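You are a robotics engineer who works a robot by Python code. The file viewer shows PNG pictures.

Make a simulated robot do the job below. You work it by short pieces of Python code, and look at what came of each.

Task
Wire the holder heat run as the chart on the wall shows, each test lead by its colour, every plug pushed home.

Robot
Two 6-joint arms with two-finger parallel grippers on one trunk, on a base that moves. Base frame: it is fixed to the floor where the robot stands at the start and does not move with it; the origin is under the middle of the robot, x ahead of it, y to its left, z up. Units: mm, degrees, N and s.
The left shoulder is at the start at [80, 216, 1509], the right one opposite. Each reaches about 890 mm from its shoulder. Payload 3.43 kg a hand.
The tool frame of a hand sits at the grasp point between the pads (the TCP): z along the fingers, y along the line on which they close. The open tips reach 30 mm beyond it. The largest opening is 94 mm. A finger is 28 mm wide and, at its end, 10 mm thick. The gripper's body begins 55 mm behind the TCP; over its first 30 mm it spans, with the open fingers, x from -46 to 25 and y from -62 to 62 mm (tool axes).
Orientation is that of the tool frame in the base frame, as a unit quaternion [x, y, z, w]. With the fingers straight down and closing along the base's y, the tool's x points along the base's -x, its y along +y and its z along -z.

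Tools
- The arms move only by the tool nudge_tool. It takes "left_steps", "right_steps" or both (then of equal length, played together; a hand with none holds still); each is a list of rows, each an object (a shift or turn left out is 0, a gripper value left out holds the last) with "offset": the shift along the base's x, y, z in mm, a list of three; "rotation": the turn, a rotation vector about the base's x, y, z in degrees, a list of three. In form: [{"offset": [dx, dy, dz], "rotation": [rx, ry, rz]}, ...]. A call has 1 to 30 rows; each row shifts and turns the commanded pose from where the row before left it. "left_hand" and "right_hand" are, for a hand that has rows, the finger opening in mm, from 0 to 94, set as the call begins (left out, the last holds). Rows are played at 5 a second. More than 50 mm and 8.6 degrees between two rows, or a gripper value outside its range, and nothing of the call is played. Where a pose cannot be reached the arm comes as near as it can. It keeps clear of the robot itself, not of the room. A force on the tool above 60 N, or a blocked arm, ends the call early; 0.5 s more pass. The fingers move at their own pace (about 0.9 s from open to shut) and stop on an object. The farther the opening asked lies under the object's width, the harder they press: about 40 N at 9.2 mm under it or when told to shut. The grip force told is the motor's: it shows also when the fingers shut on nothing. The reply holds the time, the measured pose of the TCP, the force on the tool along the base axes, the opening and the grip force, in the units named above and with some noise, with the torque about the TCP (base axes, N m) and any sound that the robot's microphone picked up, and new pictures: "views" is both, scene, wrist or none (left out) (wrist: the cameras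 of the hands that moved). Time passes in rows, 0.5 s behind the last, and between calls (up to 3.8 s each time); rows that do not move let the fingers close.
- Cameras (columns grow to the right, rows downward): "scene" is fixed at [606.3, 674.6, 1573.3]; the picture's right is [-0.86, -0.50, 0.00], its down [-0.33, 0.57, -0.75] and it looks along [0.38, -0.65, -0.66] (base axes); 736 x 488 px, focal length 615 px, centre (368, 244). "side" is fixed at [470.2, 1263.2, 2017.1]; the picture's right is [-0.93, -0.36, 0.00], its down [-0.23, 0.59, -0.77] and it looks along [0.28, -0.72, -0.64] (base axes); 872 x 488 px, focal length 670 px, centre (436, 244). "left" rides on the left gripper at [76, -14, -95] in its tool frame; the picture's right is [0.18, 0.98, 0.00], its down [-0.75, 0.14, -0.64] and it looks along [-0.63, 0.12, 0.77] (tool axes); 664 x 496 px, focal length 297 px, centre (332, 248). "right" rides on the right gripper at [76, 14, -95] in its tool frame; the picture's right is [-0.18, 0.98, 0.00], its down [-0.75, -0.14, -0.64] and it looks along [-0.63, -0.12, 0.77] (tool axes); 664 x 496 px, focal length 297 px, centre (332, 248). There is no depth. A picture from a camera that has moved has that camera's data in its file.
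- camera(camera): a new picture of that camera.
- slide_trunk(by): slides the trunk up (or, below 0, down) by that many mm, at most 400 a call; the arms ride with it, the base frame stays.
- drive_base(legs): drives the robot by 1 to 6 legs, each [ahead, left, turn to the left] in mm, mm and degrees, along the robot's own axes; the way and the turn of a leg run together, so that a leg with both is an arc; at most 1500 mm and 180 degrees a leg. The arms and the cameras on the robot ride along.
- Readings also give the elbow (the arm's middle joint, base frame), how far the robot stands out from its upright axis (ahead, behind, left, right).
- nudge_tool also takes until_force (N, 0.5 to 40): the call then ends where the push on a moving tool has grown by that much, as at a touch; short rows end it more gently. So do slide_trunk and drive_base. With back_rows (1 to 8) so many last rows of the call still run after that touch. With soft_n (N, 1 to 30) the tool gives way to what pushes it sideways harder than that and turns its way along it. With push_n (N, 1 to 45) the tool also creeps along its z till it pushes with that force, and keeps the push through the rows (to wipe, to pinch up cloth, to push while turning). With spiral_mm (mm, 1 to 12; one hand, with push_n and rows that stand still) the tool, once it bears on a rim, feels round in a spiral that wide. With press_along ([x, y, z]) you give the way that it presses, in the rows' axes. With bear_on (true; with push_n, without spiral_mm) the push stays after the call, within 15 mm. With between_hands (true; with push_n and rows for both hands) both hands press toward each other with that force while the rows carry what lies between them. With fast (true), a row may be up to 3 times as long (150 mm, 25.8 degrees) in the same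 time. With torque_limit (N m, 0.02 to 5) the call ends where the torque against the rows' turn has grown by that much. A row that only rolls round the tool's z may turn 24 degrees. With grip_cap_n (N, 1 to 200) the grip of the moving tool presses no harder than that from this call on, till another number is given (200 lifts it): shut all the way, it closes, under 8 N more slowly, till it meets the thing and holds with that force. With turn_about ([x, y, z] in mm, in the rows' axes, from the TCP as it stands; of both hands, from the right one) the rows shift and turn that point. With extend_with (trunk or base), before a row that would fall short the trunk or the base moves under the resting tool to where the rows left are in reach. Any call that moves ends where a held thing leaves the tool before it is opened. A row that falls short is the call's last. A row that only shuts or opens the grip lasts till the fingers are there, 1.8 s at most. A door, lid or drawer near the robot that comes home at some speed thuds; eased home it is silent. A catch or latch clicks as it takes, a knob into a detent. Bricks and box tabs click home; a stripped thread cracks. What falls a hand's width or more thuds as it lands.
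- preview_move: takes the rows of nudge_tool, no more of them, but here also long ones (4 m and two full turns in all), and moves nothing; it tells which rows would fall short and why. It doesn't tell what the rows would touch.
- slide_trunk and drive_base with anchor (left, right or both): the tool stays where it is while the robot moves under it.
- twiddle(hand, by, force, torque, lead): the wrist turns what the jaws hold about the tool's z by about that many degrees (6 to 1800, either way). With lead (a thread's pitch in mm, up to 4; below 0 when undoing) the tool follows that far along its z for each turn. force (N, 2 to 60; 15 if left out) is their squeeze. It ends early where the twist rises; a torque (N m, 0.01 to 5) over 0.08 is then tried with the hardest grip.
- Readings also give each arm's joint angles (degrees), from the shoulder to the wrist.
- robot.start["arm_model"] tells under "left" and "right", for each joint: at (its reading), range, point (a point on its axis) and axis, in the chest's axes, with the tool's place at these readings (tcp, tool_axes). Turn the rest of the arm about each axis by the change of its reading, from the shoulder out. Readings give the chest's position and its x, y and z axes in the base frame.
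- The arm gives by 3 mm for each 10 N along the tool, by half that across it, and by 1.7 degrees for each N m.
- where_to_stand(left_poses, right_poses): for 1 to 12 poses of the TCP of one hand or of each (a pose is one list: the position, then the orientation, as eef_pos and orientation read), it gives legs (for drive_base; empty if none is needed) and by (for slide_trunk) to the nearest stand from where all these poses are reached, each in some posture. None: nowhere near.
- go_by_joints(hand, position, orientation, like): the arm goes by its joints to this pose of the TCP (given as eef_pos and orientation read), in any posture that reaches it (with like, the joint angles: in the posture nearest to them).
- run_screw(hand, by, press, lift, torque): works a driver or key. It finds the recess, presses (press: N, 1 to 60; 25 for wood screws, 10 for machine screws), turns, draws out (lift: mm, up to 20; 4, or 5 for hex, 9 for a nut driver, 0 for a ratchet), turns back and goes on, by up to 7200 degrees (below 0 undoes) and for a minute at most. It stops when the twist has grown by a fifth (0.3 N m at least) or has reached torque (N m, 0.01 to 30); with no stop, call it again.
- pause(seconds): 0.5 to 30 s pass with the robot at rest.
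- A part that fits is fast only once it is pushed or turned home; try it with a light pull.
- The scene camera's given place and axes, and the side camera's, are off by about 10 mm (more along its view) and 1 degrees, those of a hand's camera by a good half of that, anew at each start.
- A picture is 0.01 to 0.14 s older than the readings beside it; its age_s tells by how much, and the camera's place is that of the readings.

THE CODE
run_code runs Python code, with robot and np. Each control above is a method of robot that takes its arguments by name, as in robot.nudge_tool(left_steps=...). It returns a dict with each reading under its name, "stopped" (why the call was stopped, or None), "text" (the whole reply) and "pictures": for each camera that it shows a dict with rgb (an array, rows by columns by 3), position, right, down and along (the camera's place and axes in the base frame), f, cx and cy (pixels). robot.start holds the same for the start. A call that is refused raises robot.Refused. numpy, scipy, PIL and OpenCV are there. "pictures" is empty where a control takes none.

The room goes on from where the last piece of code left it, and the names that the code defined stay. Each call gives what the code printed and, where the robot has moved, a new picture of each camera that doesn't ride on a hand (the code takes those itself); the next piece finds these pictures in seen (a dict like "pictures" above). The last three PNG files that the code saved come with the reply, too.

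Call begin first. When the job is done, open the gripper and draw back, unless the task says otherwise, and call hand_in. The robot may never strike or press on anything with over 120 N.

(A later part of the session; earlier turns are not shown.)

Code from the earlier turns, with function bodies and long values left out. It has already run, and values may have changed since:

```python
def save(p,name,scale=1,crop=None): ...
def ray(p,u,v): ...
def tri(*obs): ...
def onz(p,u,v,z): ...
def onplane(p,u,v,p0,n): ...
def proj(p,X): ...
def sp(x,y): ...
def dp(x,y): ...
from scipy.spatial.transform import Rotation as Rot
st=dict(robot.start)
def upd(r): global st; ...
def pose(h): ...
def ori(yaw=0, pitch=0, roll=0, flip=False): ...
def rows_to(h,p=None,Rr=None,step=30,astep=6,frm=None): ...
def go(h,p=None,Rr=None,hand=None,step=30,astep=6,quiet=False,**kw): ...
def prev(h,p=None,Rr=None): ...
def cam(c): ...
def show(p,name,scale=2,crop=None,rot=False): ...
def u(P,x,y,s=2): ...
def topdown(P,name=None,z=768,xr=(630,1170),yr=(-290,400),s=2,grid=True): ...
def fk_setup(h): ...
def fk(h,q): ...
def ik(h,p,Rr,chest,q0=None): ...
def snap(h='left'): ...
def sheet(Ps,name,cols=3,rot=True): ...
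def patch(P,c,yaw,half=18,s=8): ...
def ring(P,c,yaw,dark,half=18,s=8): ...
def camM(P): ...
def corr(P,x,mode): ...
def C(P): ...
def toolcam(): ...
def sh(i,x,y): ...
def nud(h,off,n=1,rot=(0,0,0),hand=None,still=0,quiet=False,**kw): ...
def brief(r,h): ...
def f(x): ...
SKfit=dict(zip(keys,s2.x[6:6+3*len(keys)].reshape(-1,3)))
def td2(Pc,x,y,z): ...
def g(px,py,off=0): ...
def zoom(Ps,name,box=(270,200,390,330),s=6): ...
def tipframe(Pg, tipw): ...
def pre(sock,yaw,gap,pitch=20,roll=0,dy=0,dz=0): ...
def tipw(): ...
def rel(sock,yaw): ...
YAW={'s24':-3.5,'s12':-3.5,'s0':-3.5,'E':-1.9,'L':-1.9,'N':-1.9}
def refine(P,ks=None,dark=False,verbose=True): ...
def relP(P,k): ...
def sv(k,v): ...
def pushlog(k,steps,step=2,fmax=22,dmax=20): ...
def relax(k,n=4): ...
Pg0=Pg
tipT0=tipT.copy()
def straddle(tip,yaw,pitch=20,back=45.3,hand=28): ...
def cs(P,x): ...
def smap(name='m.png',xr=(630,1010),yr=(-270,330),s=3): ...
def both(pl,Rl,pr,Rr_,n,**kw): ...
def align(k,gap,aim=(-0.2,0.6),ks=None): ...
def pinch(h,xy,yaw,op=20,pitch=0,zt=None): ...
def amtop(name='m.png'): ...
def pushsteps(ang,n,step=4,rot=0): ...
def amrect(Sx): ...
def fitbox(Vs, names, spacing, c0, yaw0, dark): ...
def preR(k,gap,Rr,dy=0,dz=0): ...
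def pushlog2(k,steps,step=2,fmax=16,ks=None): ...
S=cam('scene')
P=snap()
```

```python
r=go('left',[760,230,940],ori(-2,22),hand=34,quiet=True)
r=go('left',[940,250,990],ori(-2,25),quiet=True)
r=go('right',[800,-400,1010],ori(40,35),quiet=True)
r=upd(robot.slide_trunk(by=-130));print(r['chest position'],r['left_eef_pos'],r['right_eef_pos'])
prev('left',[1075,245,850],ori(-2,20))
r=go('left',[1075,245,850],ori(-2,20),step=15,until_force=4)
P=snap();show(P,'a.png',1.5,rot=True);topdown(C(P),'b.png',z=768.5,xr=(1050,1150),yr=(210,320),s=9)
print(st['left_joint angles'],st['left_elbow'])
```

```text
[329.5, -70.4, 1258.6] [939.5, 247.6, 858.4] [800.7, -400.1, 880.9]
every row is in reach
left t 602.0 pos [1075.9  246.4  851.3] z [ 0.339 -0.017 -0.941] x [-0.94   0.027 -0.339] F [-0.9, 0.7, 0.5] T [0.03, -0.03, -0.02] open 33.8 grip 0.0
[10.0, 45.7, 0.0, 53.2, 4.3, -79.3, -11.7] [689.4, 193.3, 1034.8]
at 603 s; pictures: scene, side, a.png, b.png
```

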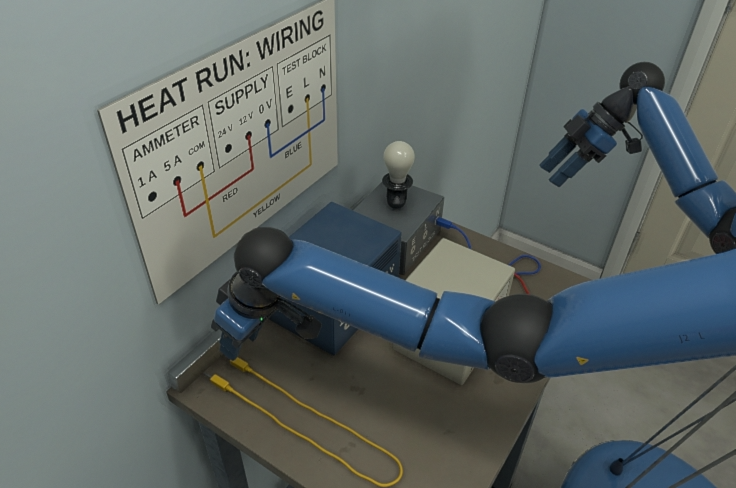

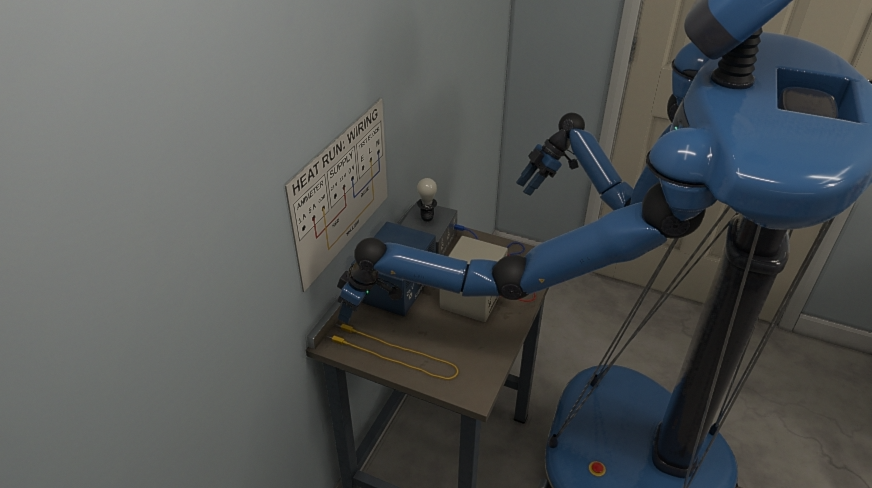

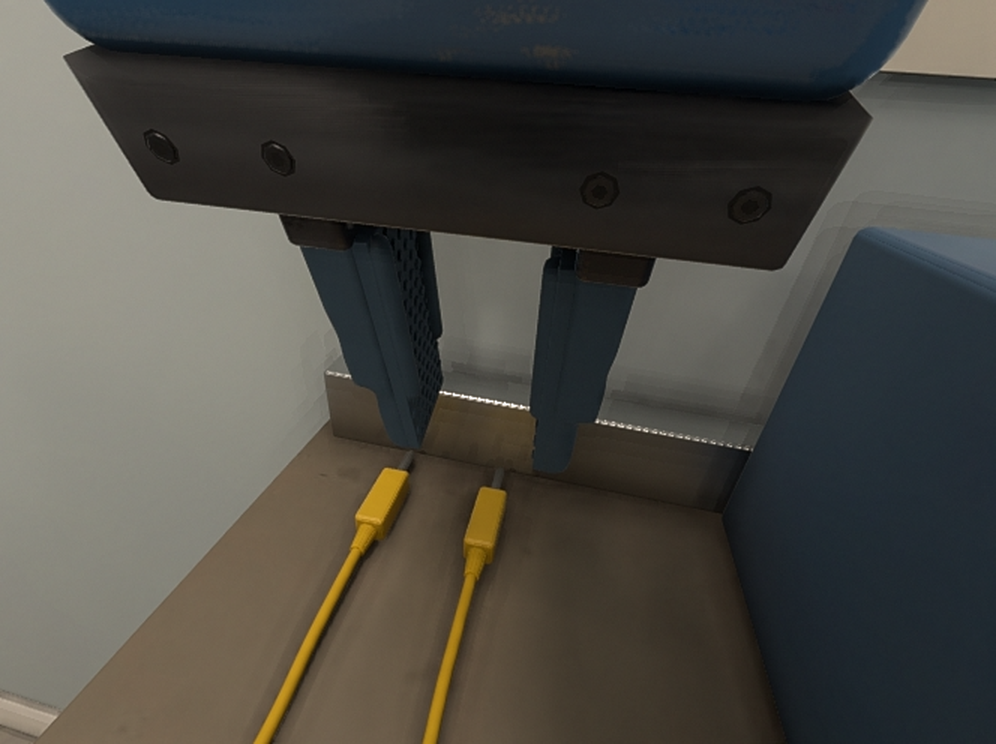

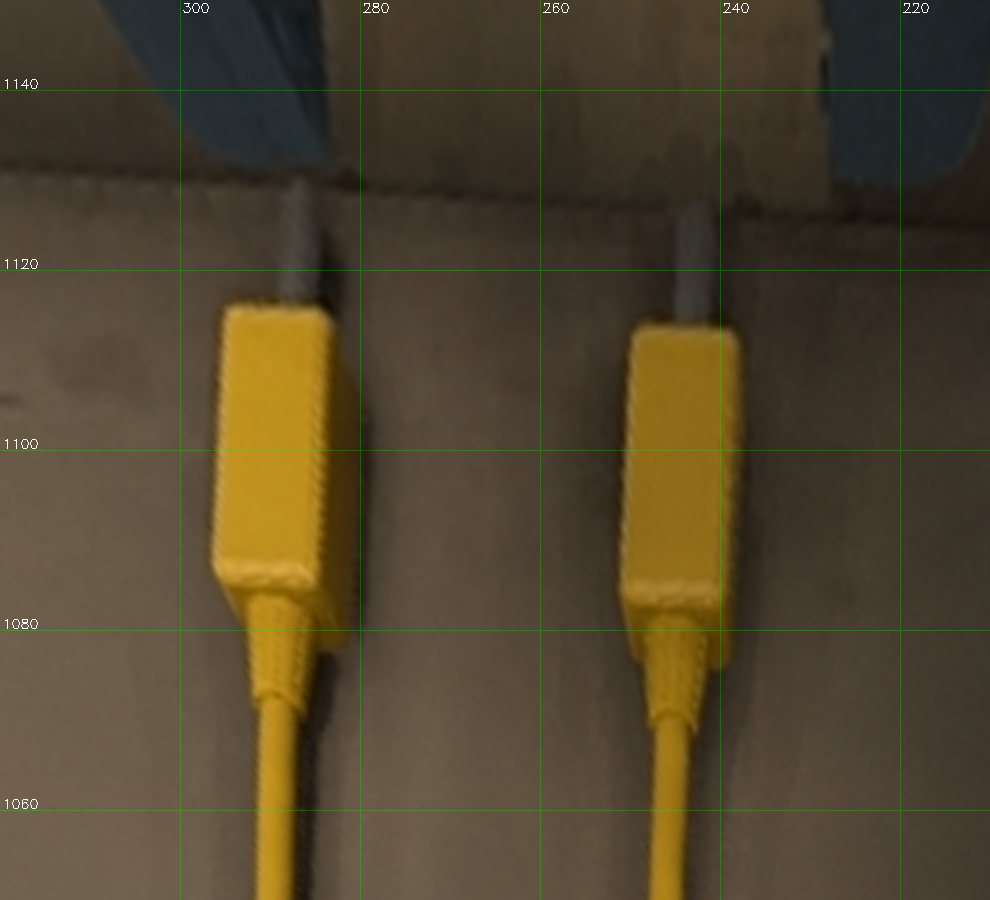

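```python
prev('left',[1081,245,790],ori(-2.7,22))
Ps=straddle([1127.8,242.6],-2.7,pitch=22,back=46.5,hand=26)
r=nud('left',[0,0,0.4],quiet=True)
r=nud('left',[0,0,0],hand=0,still=3)
Pg=snap()
r=nud('left',[-12,0,30],n=4,until_force=4)
P=snap();zoom([Pg0,Pg,P],'z1.png',box=(290,230,360,320),s=8)
t=tipframe(Pg,[1127.8,242.6,768.5]);print(ori(0,22).inv().apply([46.5,0,-25]),tipT0)
```

```text
every row is in reach
left t 607.7 pos [1082.5  245.9  792.2] z [ 0.375 -0.019 -0.927] x [-0.926  0.045 -0.375] F [0.1, -0.3, 0.1] T [0.05, 0.01, 0.0] open 25.7 grip 0.5
   > stopped in row 9 (left hand): the force on the tool changed by as much as was asked; the commanded pose now lies on the row's line, as far along as the tool got
left t 610.0 pos [1081.1  245.7  793.6] z [ 0.373 -0.019 -0.928] x [-0.927  0.045 -0.373] F [0.0, -0.2, 1.6] T [0.02, 0.05, -0.04] open 10.8 grip 39.5
   > left_mean force: [0.05, 0.24, 1.05]
   > right_mean force: [-0.08, -0.24, -0.1]
left t 612.2 pos [1071.4  244.4  824. ] z [ 0.373 -0.019 -0.928] x [-0.927  0.045 -0.373] F [0.2, -0.3, -0.1] T [0.06, -0.03, 0.0] open 10.8 grip 39.8
tip in tool [-34.   -0.8  40.8]
[-33.7488844    0.          40.59880296] [-33.96313836   0.          38.79555673]
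at 613 s; pictures: scene, side, z1.png
```

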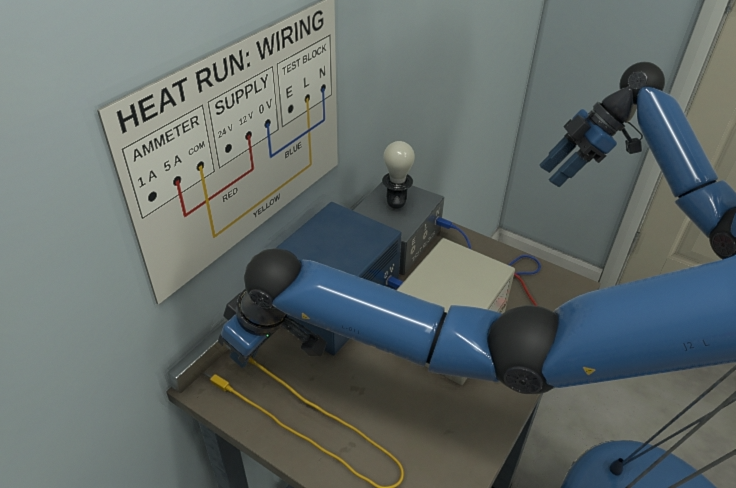

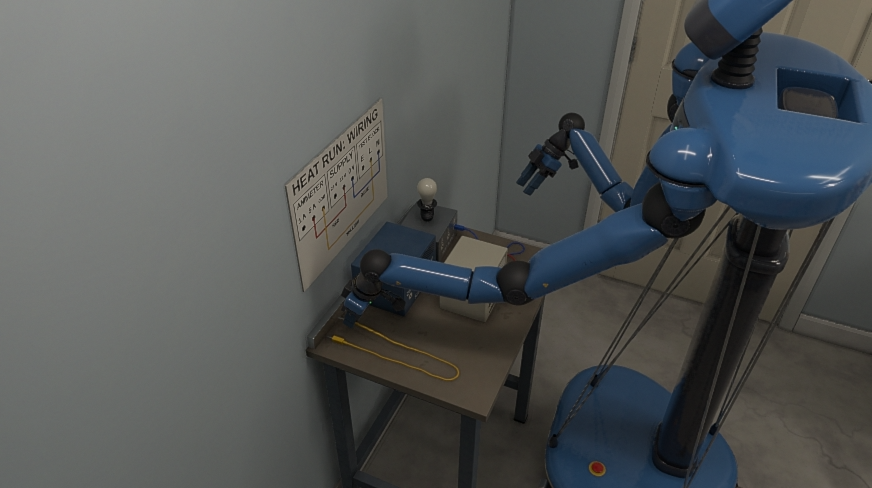

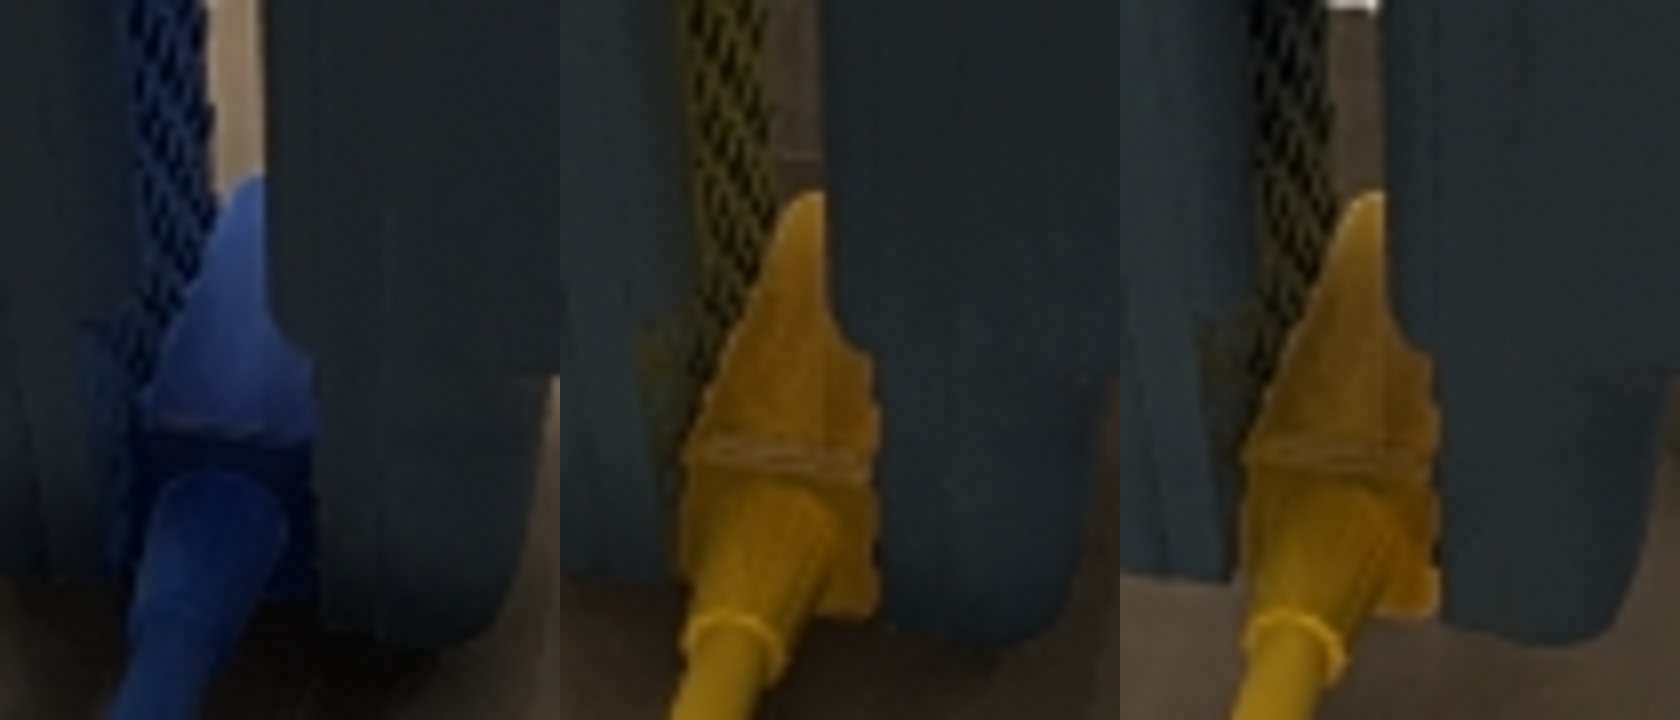

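```python
tipT=np.array([-33.5,0,40.3])
r=go('left',[1030,238,860],ori(-3,30),step=10,until_force=4,quiet=True)
r=upd(robot.slide_trunk(by=130));print(r['chest position'],r['left_eef_pos'])
prev('left',[800,130,1010],ori(-3,40))
r=go('left',[900,190,1010],ori(-3,40),step=12,until_force=4,quiet=True)
r=go('left',[790,120,1010],ori(-10,40),step=12,until_force=4)
```

```text
[328.8, -70.5, 1385.3] [1027.8, 237.8, 988.3]
every row is in reach
left t 629.2 pos [ 790.3  121.  1009.1] z [ 0.633 -0.115 -0.766] x [-0.754  0.134 -0.643] F [-0.6, 0.5, 0.4] T [0.03, -0.01, 0.04] open 10.8 grip 40.9
at 629 s; pictures: scene, side
```

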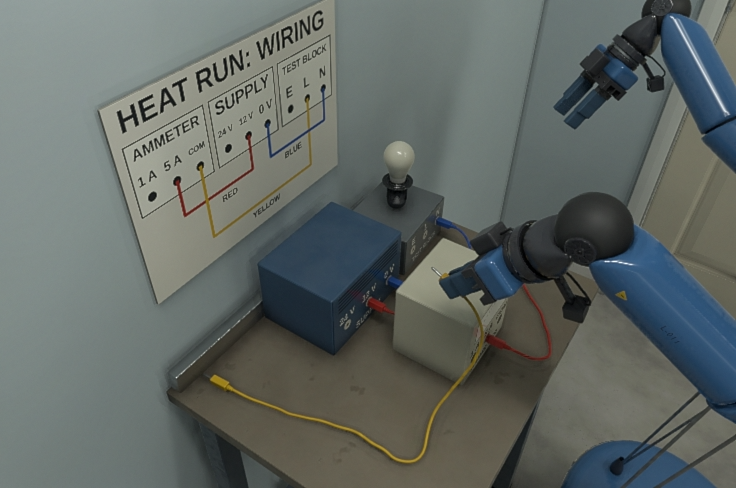

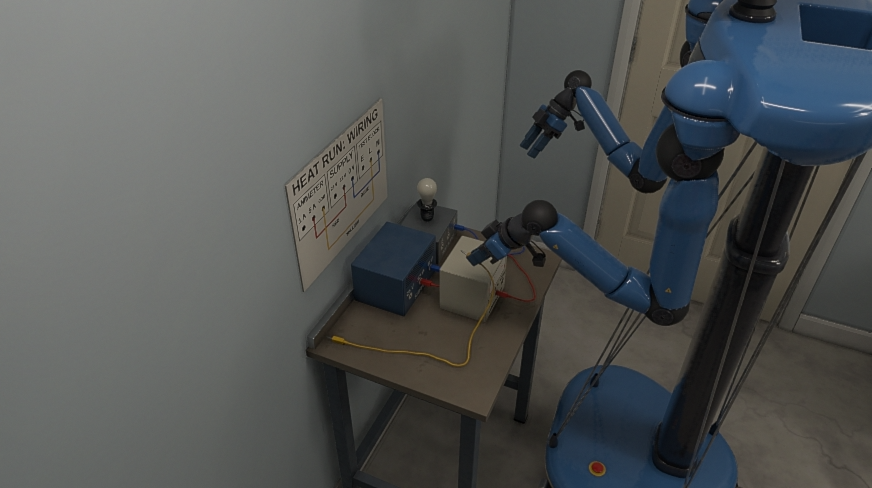

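```python
RI=ori(-3.1,22)
r=go('left',[700,50,960],ori(-15,30),step=12,until_force=4,quiet=True)
r=go('left',preR('com',28,RI,dz=45),RI,step=12,until_force=4)
Vc=[snap()]
r=go('right',[825,-200,975],ori(80,30),hand=40,quiet=True)
r=go('right',[848,-18,950],ori(87,30),step=15,until_force=4,quiet=True)
r=nud('right',[0,0,-26],n=13,until_force=3)
r=upd(robot.nudge_tool(right_steps=[{'offset':[0,0,0]}]*6,push_n=15,press_along=[0,0,-1],bear_on=True));brief(r,'right')
r=go('left',preR('com',22,RI,dz=.7),RI,step=8,until_force=3)
P=snap();show(P,'a.png',1.5,rot=True);print(relP(refine(P,['a1','com']),'com'),relP(P,'com'));print(relP(refine(Vc[0],['a1','com']),'com'))
```

```text
left t 639.6 pos [693.4 -26.  877.7] z [ 0.373 -0.019 -0.928] x [-0.926  0.053 -0.373] F [-0.5, -0.2, 0.0] T [0.02, 0.0, 0.02] open 10.8 grip 40.1
right t 652.6 pos [848.  -18.4 933.4] z [ 0.027  0.5   -0.866] x [-0.047 -0.865 -0.5  ] F [1.0, 0.3, 1.6] T [-0.01, 0.0, 0.03] open 39.5 grip 0.1
   > stopped in row 11 (right hand): the force on the tool changed by as much as was asked; the commanded pose now lies on the row's line, as far along as the tool got
right t 654.0 pos [848.1 -18.6 933.3] z [ 0.03   0.504 -0.863] x [-0.046 -0.862 -0.505] F [-1.6, -1.2, 14.8] T [0.03, 0.21, -0.02] open 39.6 grip 0.0
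   > left_mean force: [0.19, -0.02, -0.21]
   > right_mean force: [-0.83, -0.82, 12.56]
   > right_still pressing with: 15
left t 656.7 pos [700.5 -25.1 832.4] z [ 0.376 -0.019 -0.926] x [-0.925  0.055 -0.377] F [-0.9, -0.1, -0.2] T [0.01, 0.01, 0.01] open 10.8 grip 40.0
   > right_still pressing with: 15
rings ['a1'] corr [ 0.22 -0.24  0.17  0.   -0.   -0.01] res 0.01
[-20.02  -0.74   1.17] [-20.25  -0.51   1.  ]
rings ['a1'] corr [-0.16 -0.3  -0.49 -0.01  0.01 -0.  ] res 0.03
[-27.54  -1.89  45.83]
at 657 s; pictures: scene, side, a.png
```

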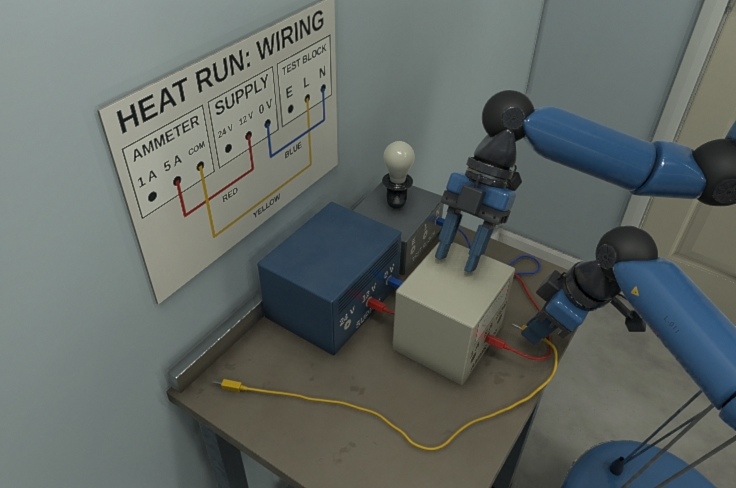

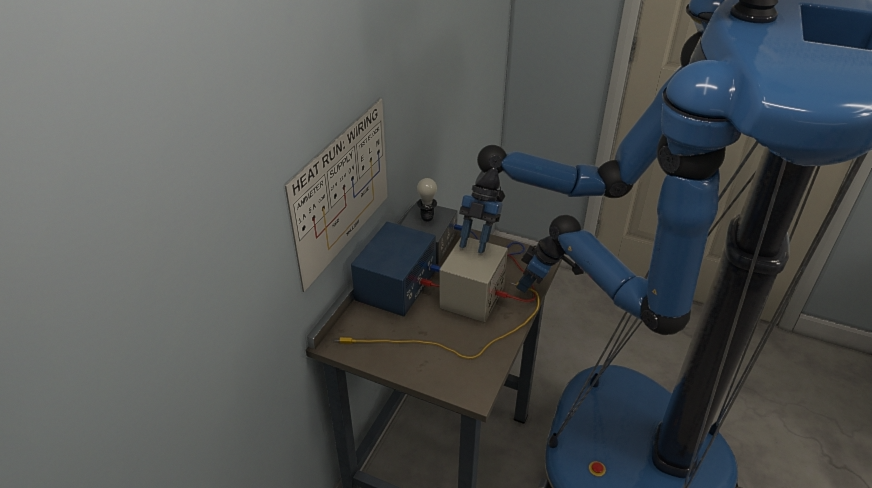

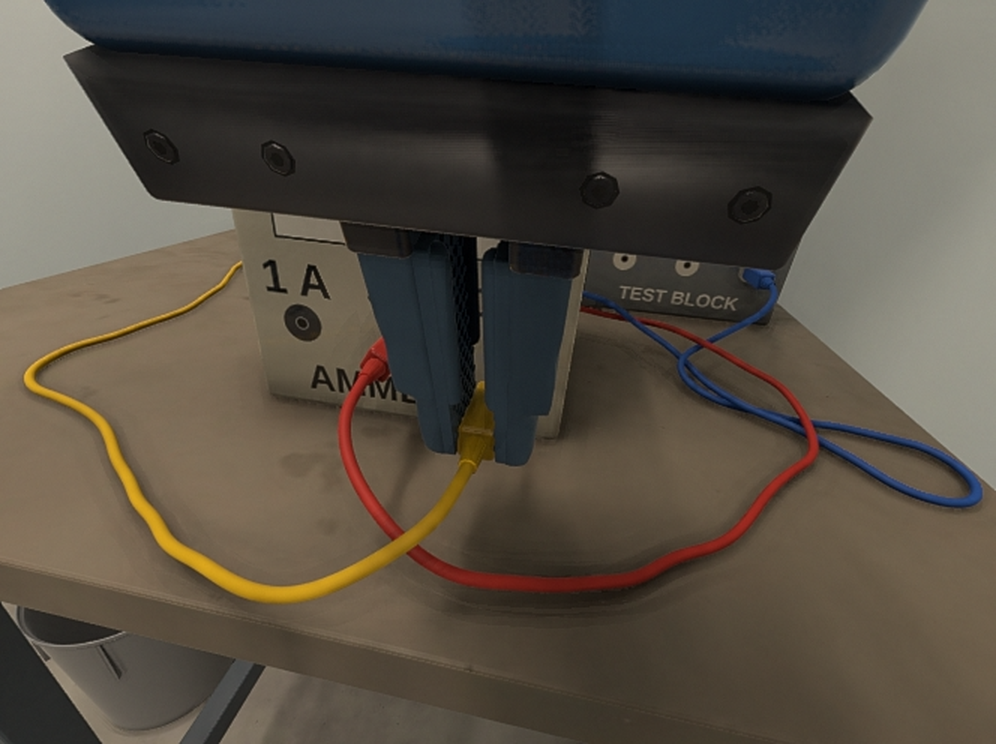

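```python
P,e=align('com',8,ks=['a1'])
P,e=align('com',3.5,ks=['a1'])
r=nud('left',sv('com',[9,0,0]),n=9,until_force=4)
P=snap();e=relP(refine(P,['a1']),'com');print(e,relP(P,'com'),st['left_mean force'])
if e[0]>3.2:
    P=pushlog2('com',13,fmax=15.5,ks=['a1'])
zoom([Pg,P],'z1.png',box=(290,230,360,320),s=8)
```

```text
rings ['a1'] corr [ 0.12  0.    0.27  0.   -0.   -0.  ] res 0.01
now [-20.22  -0.65   1.27] raw [-20.35  -0.66   1.  ]
rings ['a1'] corr [-0.18 -0.42 -0.91 -0.02  0.01 -0.  ] res 0.04
then [-8.5  -0.53  0.3 ] raw [-8.34 -0.08  1.22]
rings ['a1'] corr [-0.16 -0.46 -0.91 -0.02  0.01 -0.  ] res 0.04
now [-8.48 -0.46  0.2 ] raw [-8.34  0.02  1.12]
rings ['a1'] corr [ 0.04 -0.37 -0.38 -0.01  0.   -0.  ] res 0.01
then [-1.53  0.81  0.34] raw [-1.59  1.18  0.72]
left t 663.1 pos [727.1 -25.2 831.8] z [ 0.373 -0.02  -0.928] x [-0.926  0.049 -0.373] F [-2.8, -0.8, 0.0] T [0.0, 0.1, 0.03] open 10.8 grip 39.7
   > right_still pressing with: 15
rings ['a1'] corr [ 0.17 -0.44 -0.24 -0.01  0.   -0.01] res 0.02
[ 6.41  0.56 -0.22] [6.22 0.99 0.02] [-2.18, -0.09, -1.14]
[6.9 0.1 0.3] [-3.8  1.3 -0.8] 10.8 R [-0.48, -1.44, 14.21] []
[9.9 0.1 0.3] [-3.3  1.9  0.6] 10.8 R [-0.63, -1.34, 13.67] []
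[11.5  0.3  0.3] [-3.2  1.4 -1.2] 10.8 R [-0.9, -1.46, 13.84] []
[12.4 -0.   0.5] [-4.5  1.  -0.8] 10.8 R [-0.39, -1.35, 13.43] []
[13.9  0.5  0.1] [-7.   0.3  1.1] 10.8 R [0.72, -1.19, 15.02] []
[14.2 -0.1  0.5] [-10.1   0.2   2.1] 10.8 R [1.09, -0.96, 14.8] []
[17.8  1.  -0.4] [-8.7 -1.6 -0.6] 10.8 R [0.9, -0.64, 14.79] []
[19.8  1.  -0.5] [-9.3 -1.1  1.5] 10.8 R [1.44, -0.69, 14.63] ['heard: snap']
[19.8  1.  -0.3] [-12.3  -0.9   1.8] 10.8 R [1.67, -0.72, 14.1] []
[19.8  1.  -0.4] [-18.8  -0.    2.6] 10.8 R [3.35, -0.58, 15.11] []
at 678 s; pictures: scene, side, z1.png
```

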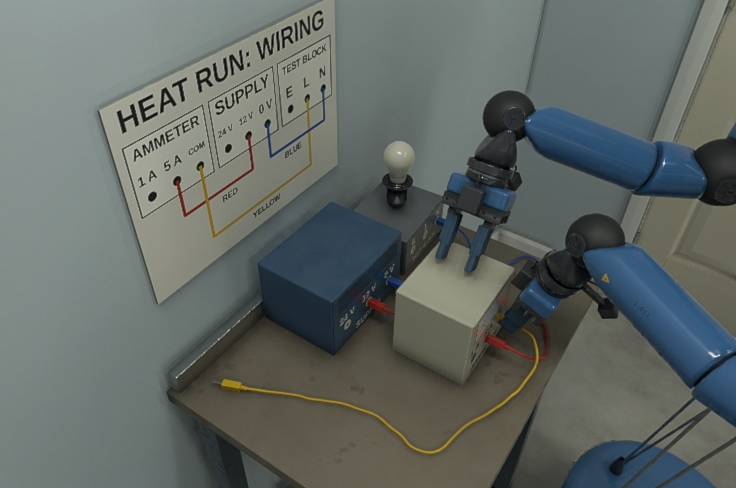

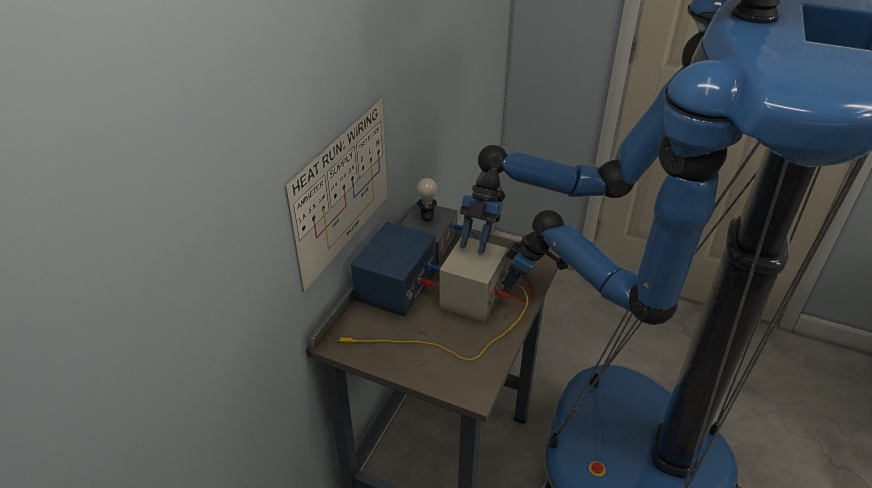

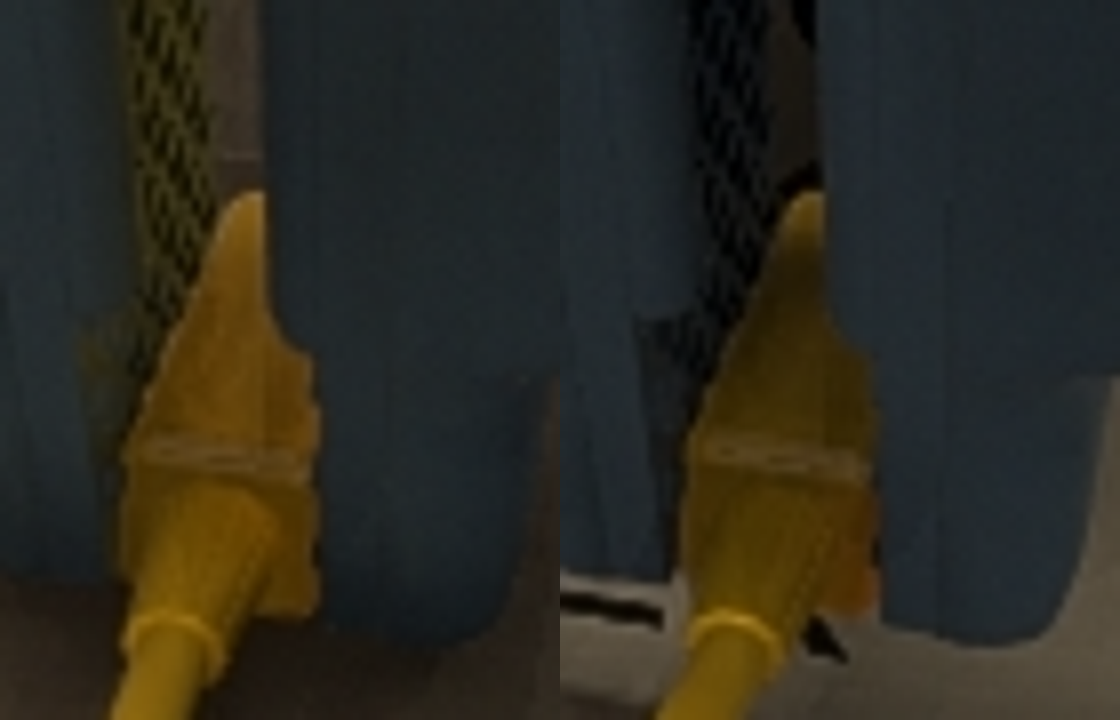

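```python
relax('com',3)
r=nud('left',[0,0,0],hand=26,still=3,quiet=True)
r=nud('left',[-25,0,50],n=6,until_force=4)
r=nud('right',[0,-10,40],n=5,quiet=True)
r=go('right',[820,-300,985],ori(60,30),quiet=True)
r=go('right',[780,-520,1000],ori(20,30),quiet=True)
r=go('left',[700,-60,910],ori(-3,20),hand=94,quiet=True)
P=snap();show(P,'a.png',1.5,rot=True)
VT=[]
for p,Rr in [([720,-160,900],ori(0,20)),([800,-175,880],ori(3,22)),([850,-165,890],ori(-3,20)),([820,-200,900],ori(20,20))]:
    go('left',p,Rr,quiet=True,until_force=5,step=20);VT.append(snap())
old=SKfit['L'].copy()
xt=fitbox(VT,['E','L','N'],50,[966,-151],-1.5,False);print(old)
show(VT[1],'b.png',1.5,rot=True)
```

```text
relax [-5.39, 1.84, 0.69]
relax [1.95, 0.57, -1.58]
relax [0.23, -0.29, -0.86]
left t 685.1 pos [714.5 -27.2 881.9] z [ 0.373 -0.022 -0.928] x [-0.926  0.049 -0.373] F [0.0, -0.8, 0.4] T [0.03, -0.02, 0.01] open 25.8 grip 0.1
   > right_still pressing with: 15
n 8 fit [ 9.6625e+02 -1.5401e+02 -3.0000e-01] max res px 0.08 
 [[ 0.1 -0.3  0.2]
 [-0.   0.4  0. ]
 [ 0.  -0.5 -0.5]
 [-0.1  0.4  0.3]]
[ 964.08075324 -150.83891049  806.6947477 ]
at 709 s; pictures: scene, side, a.png, b.png
```

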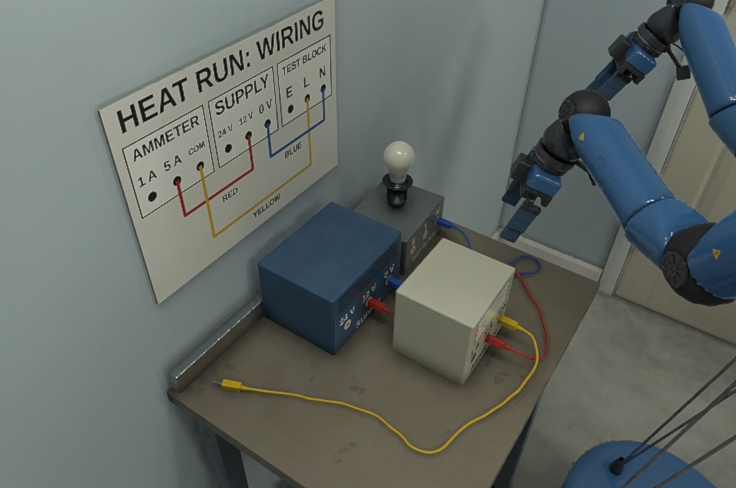

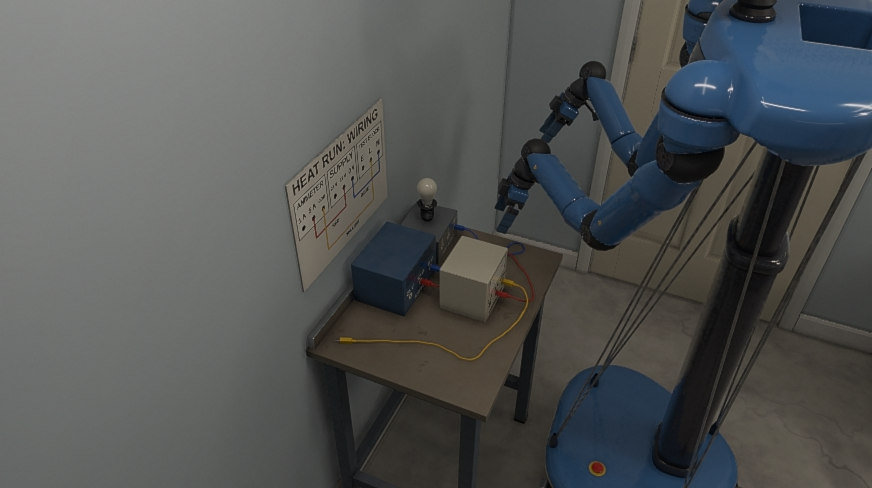

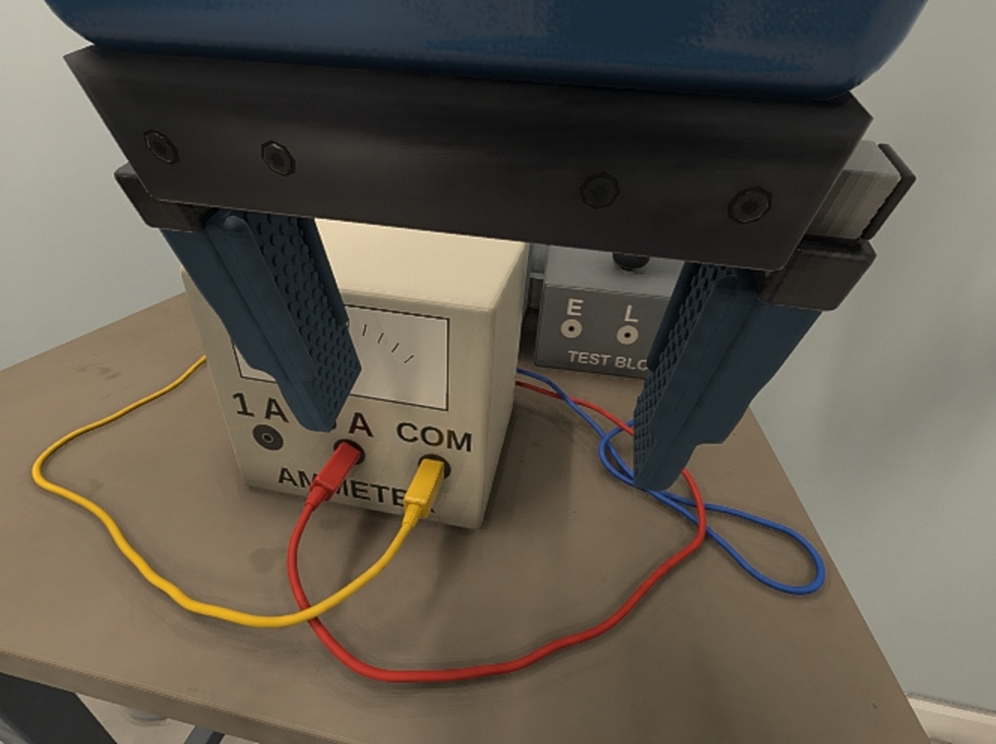

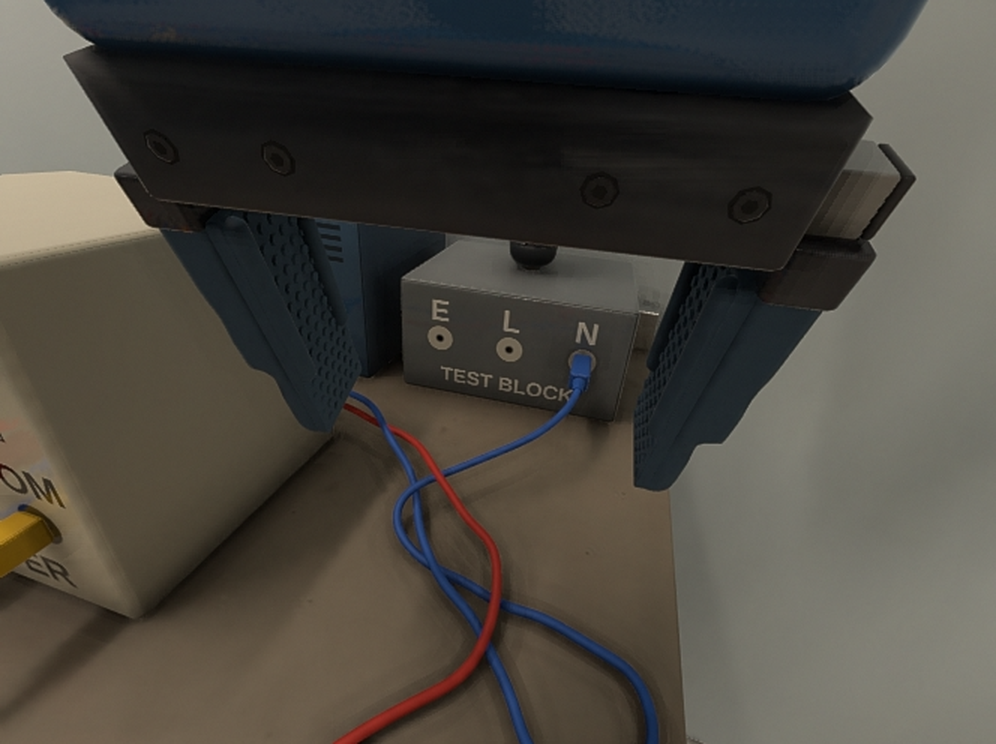

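```python
print(pose('left')); print(pose('right'))
S=cam('scene'); show(S,'s.png',2,rot=False)
```

```text
(array([ 820.3, -199.4,  898. ]), Rotation.from_matrix(array([[-0.88648971, -0.33621915,  0.31795076],
                            [-0.31594981,  0.94178262,  0.11498352],
                            [-0.33810016,  0.00147522, -0.94110898]])))
(array([ 779.5, -521.5,  997.5]), Rotation.from_matrix(array([[-8.14049273e-01, -3.40808934e-01,  4.70290392e-01],
                            [-2.94878620e-01,  9.40132487e-01,  1.70872776e-01],
                            [-5.00370244e-01,  4.20277383e-04, -8.65811436e-01]])))
at 709 s; pictures: s.png
```

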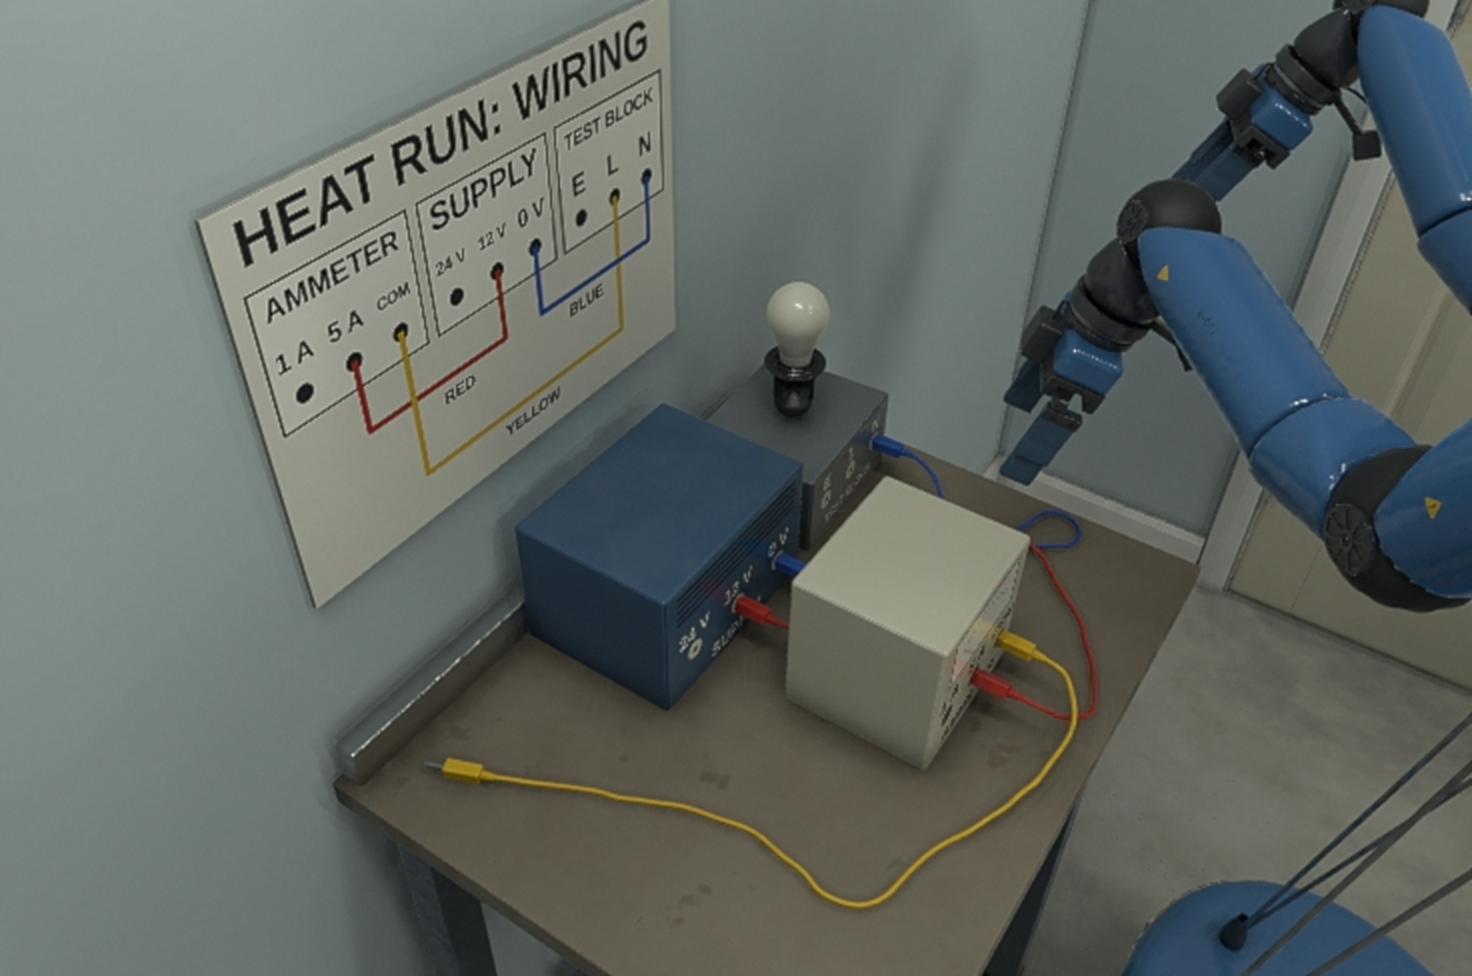

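```python
r=go('left',[790,-190,975],ori(10,32),until_force=8)
r=go('left',[790,230,975],ori(0,30),until_force=8)
r=go('left',[940,240,990],ori(10,24),until_force=8)
print(st.keys())
r=upd(robot.slide_trunk(by=-130)); brief(r,'left')
print(pose('left')[0],pose('right')[0])
P=snap();topdown(C(P),'b.png',z=768.5,xr=(960,1160),yr=(180,380),s=4)
```

```text
left t 712.4 pos [ 791.2 -189.7  975.2] z [ 0.521  0.091 -0.849] x [-0.835 -0.15  -0.529] F [-0.3, 0.6, -0.2] T [0.02, 0.0, 0.02] open 94.0 grip 0.1
left t 729.7 pos [786.4 230.6 976.9] z [ 0.5    0.002 -0.866] x [-0.866  0.009 -0.5  ] F [-0.8, -0.4, -0.4] T [-0.01, 0.03, -0.02] open 94.0 grip 0.1
left t 736.4 pos [944.1 237.4 989.6] z [ 0.402  0.071 -0.913] x [-0.898 -0.162 -0.408] F [-0.6, -0.4, -0.4] T [-0.01, -0.01, -0.03] open 94.0 grip 0.1
dict_keys(['stopped', 'text', 'time', 'left_eef_pos', 'left_orientation', 'left_force', 'left_wrist_torque', 'left_opening', 'left_grip_force', 'left_joint angles', 'left_elbow', 'right_eef_pos', 'right_orientation', 'right_force', 'right_wrist_torque', 'right_opening', 'right_grip_force', 'right_joint angles', 'right_elbow', 'trunk travel left (down, up)', 'robot x, y, heading', 'stands out', 'chest position', 'chest axes', 'pictures', 'arm_model', "left joints allow a turn about the tool's z of", 'left hand out of reach, approached as far as the arm can', 'left_mean force', 'right_mean force', 'stopped in row 6 (left hand)', 'stopped in row 7 (left hand)', 'stopped in row 10 (left hand)', 'stopped in row 12 (left hand)', 'heard', 'stopped in row 9 (left hand)', "right joints allow a turn about the tool's z of", 'stopped in row 10 (right hand)', 'stopped in row 8 (left hand)', 'stopped in row 11 (right hand)', 'right_still pressing with'])
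left t 738.5 pos [944.2 237.9 859.5] z [ 0.402  0.071 -0.913] x [-0.898 -0.162 -0.408] F [-0.4, -0.2, 0.3] T [0.0, 0.0, 0.0] open 94.0 grip 0.1
[944.2 237.9 859.5] [ 779.4 -522.3  868.7]
at 739 s; pictures: scene, side, b.png
```

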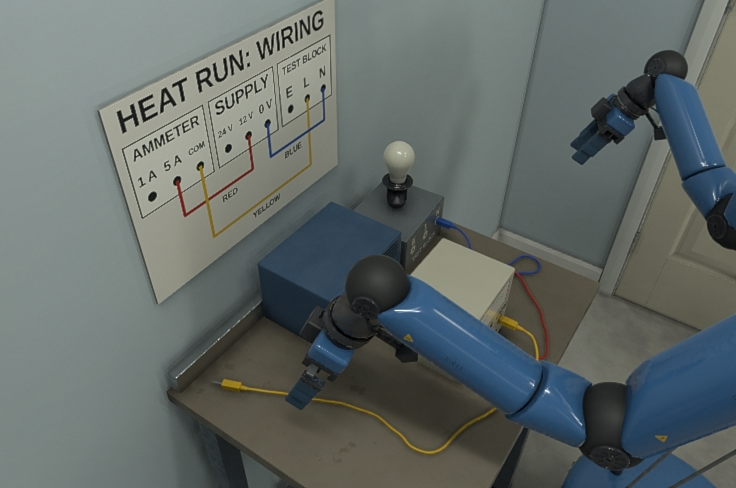

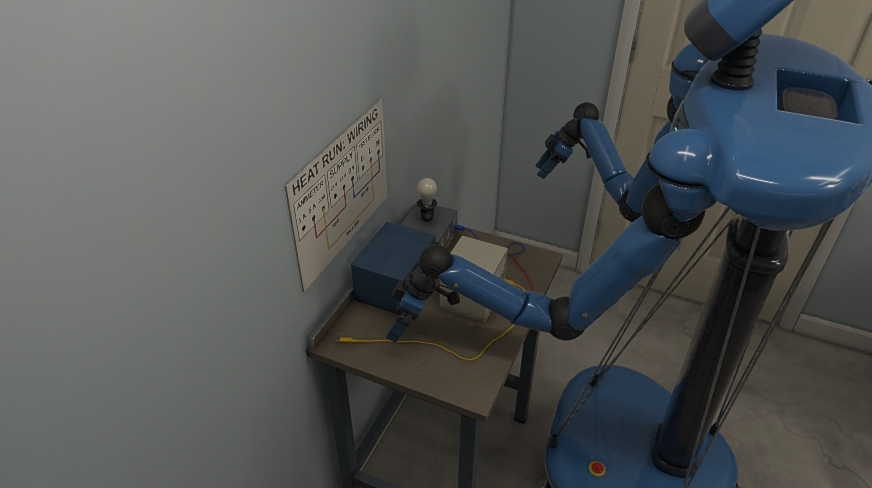

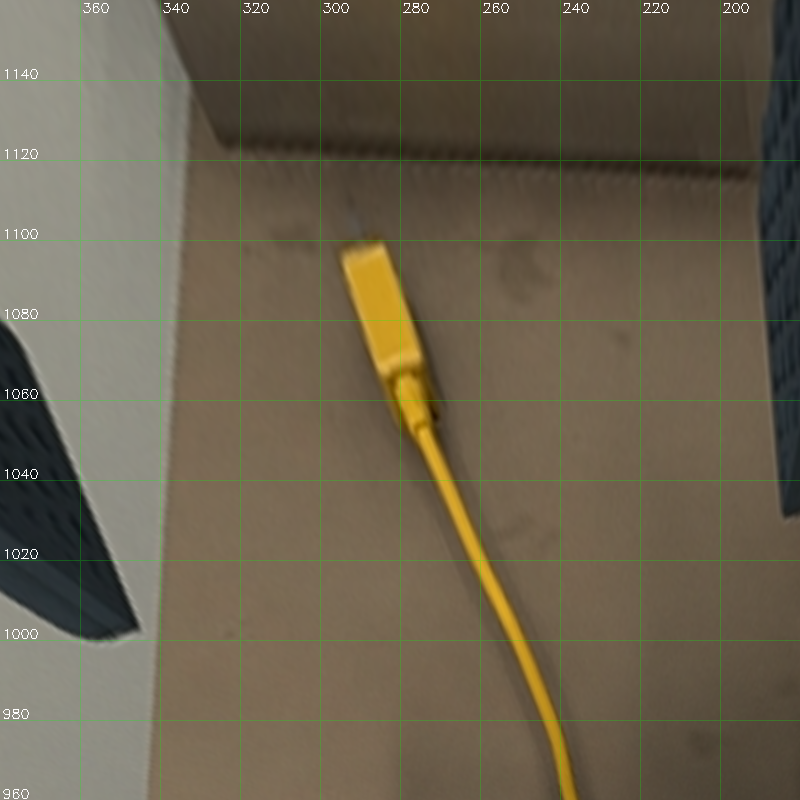

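```python
r=go('left',[1060,276,850],ori(20,20),hand=40,until_force=6)
print(r['text'])
P=snap();topdown(C(P),'b.png',z=768.5,xr=(1030,1130),yr=(240,330),s=9)
show(P,'p.png',1.5)
```

```text
left t 744.4 pos [1060.2  274.9  850.4] z [ 0.319  0.117 -0.94 ] x [-0.882 -0.327 -0.34 ] F [-1.0, -0.5, -0.8] T [-0.02, -0.04, -0.01] open 40.2 grip 0.0
time: 744.4
left_eef_pos: [1060.2, 274.9, 850.4]
left_orientation: [-0.174, 0.969, 0.03, 0.17]
left_force: [-1.0, -0.5, -0.8]
left_wrist_torque: [-0.02, -0.04, -0.01]
left_opening: 40.2
left_grip_force: 0.0
left_joint angles: [10.3, 43.3, 0.0, 57.9, -3.3, -81.7, 9.9]
left_elbow: [681.2, 193.2, 1017.6]
right_eef_pos: [781.0, -521.6, 867.9]
right_orientation: [-0.167, 0.951, 0.045, 0.255]
right_force: [0.2, 0.5, 0.6]
right_wrist_torque: [-0.01, 0.03, 0.0]
right_opening: 39.5
right_grip_force: 0.1
right_joint angles: [44.5, 9.9, 0.0, 112.7, 28.1, -106.6, -52.4]
right_elbow: [479.9, -353.8, 906.9]
left joints allow a turn about the tool's z of: [180.0, -160.0]
trunk travel left (down, up): [-588.0, 252.0]
robot x, y, heading: [333.1, -71.4, -0.4]
stands out: [762.0, 349.0, 393.0, 545.0]
chest position: [328.3, -69.9, 1258.6]
chest axes: [[1.0, -0.002, -0.0003], [0.002, 1.0, 0.0001], [0.0003, -0.0001, 1.0]]
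at 745 s; pictures: scene, side, b.png, p.png
```

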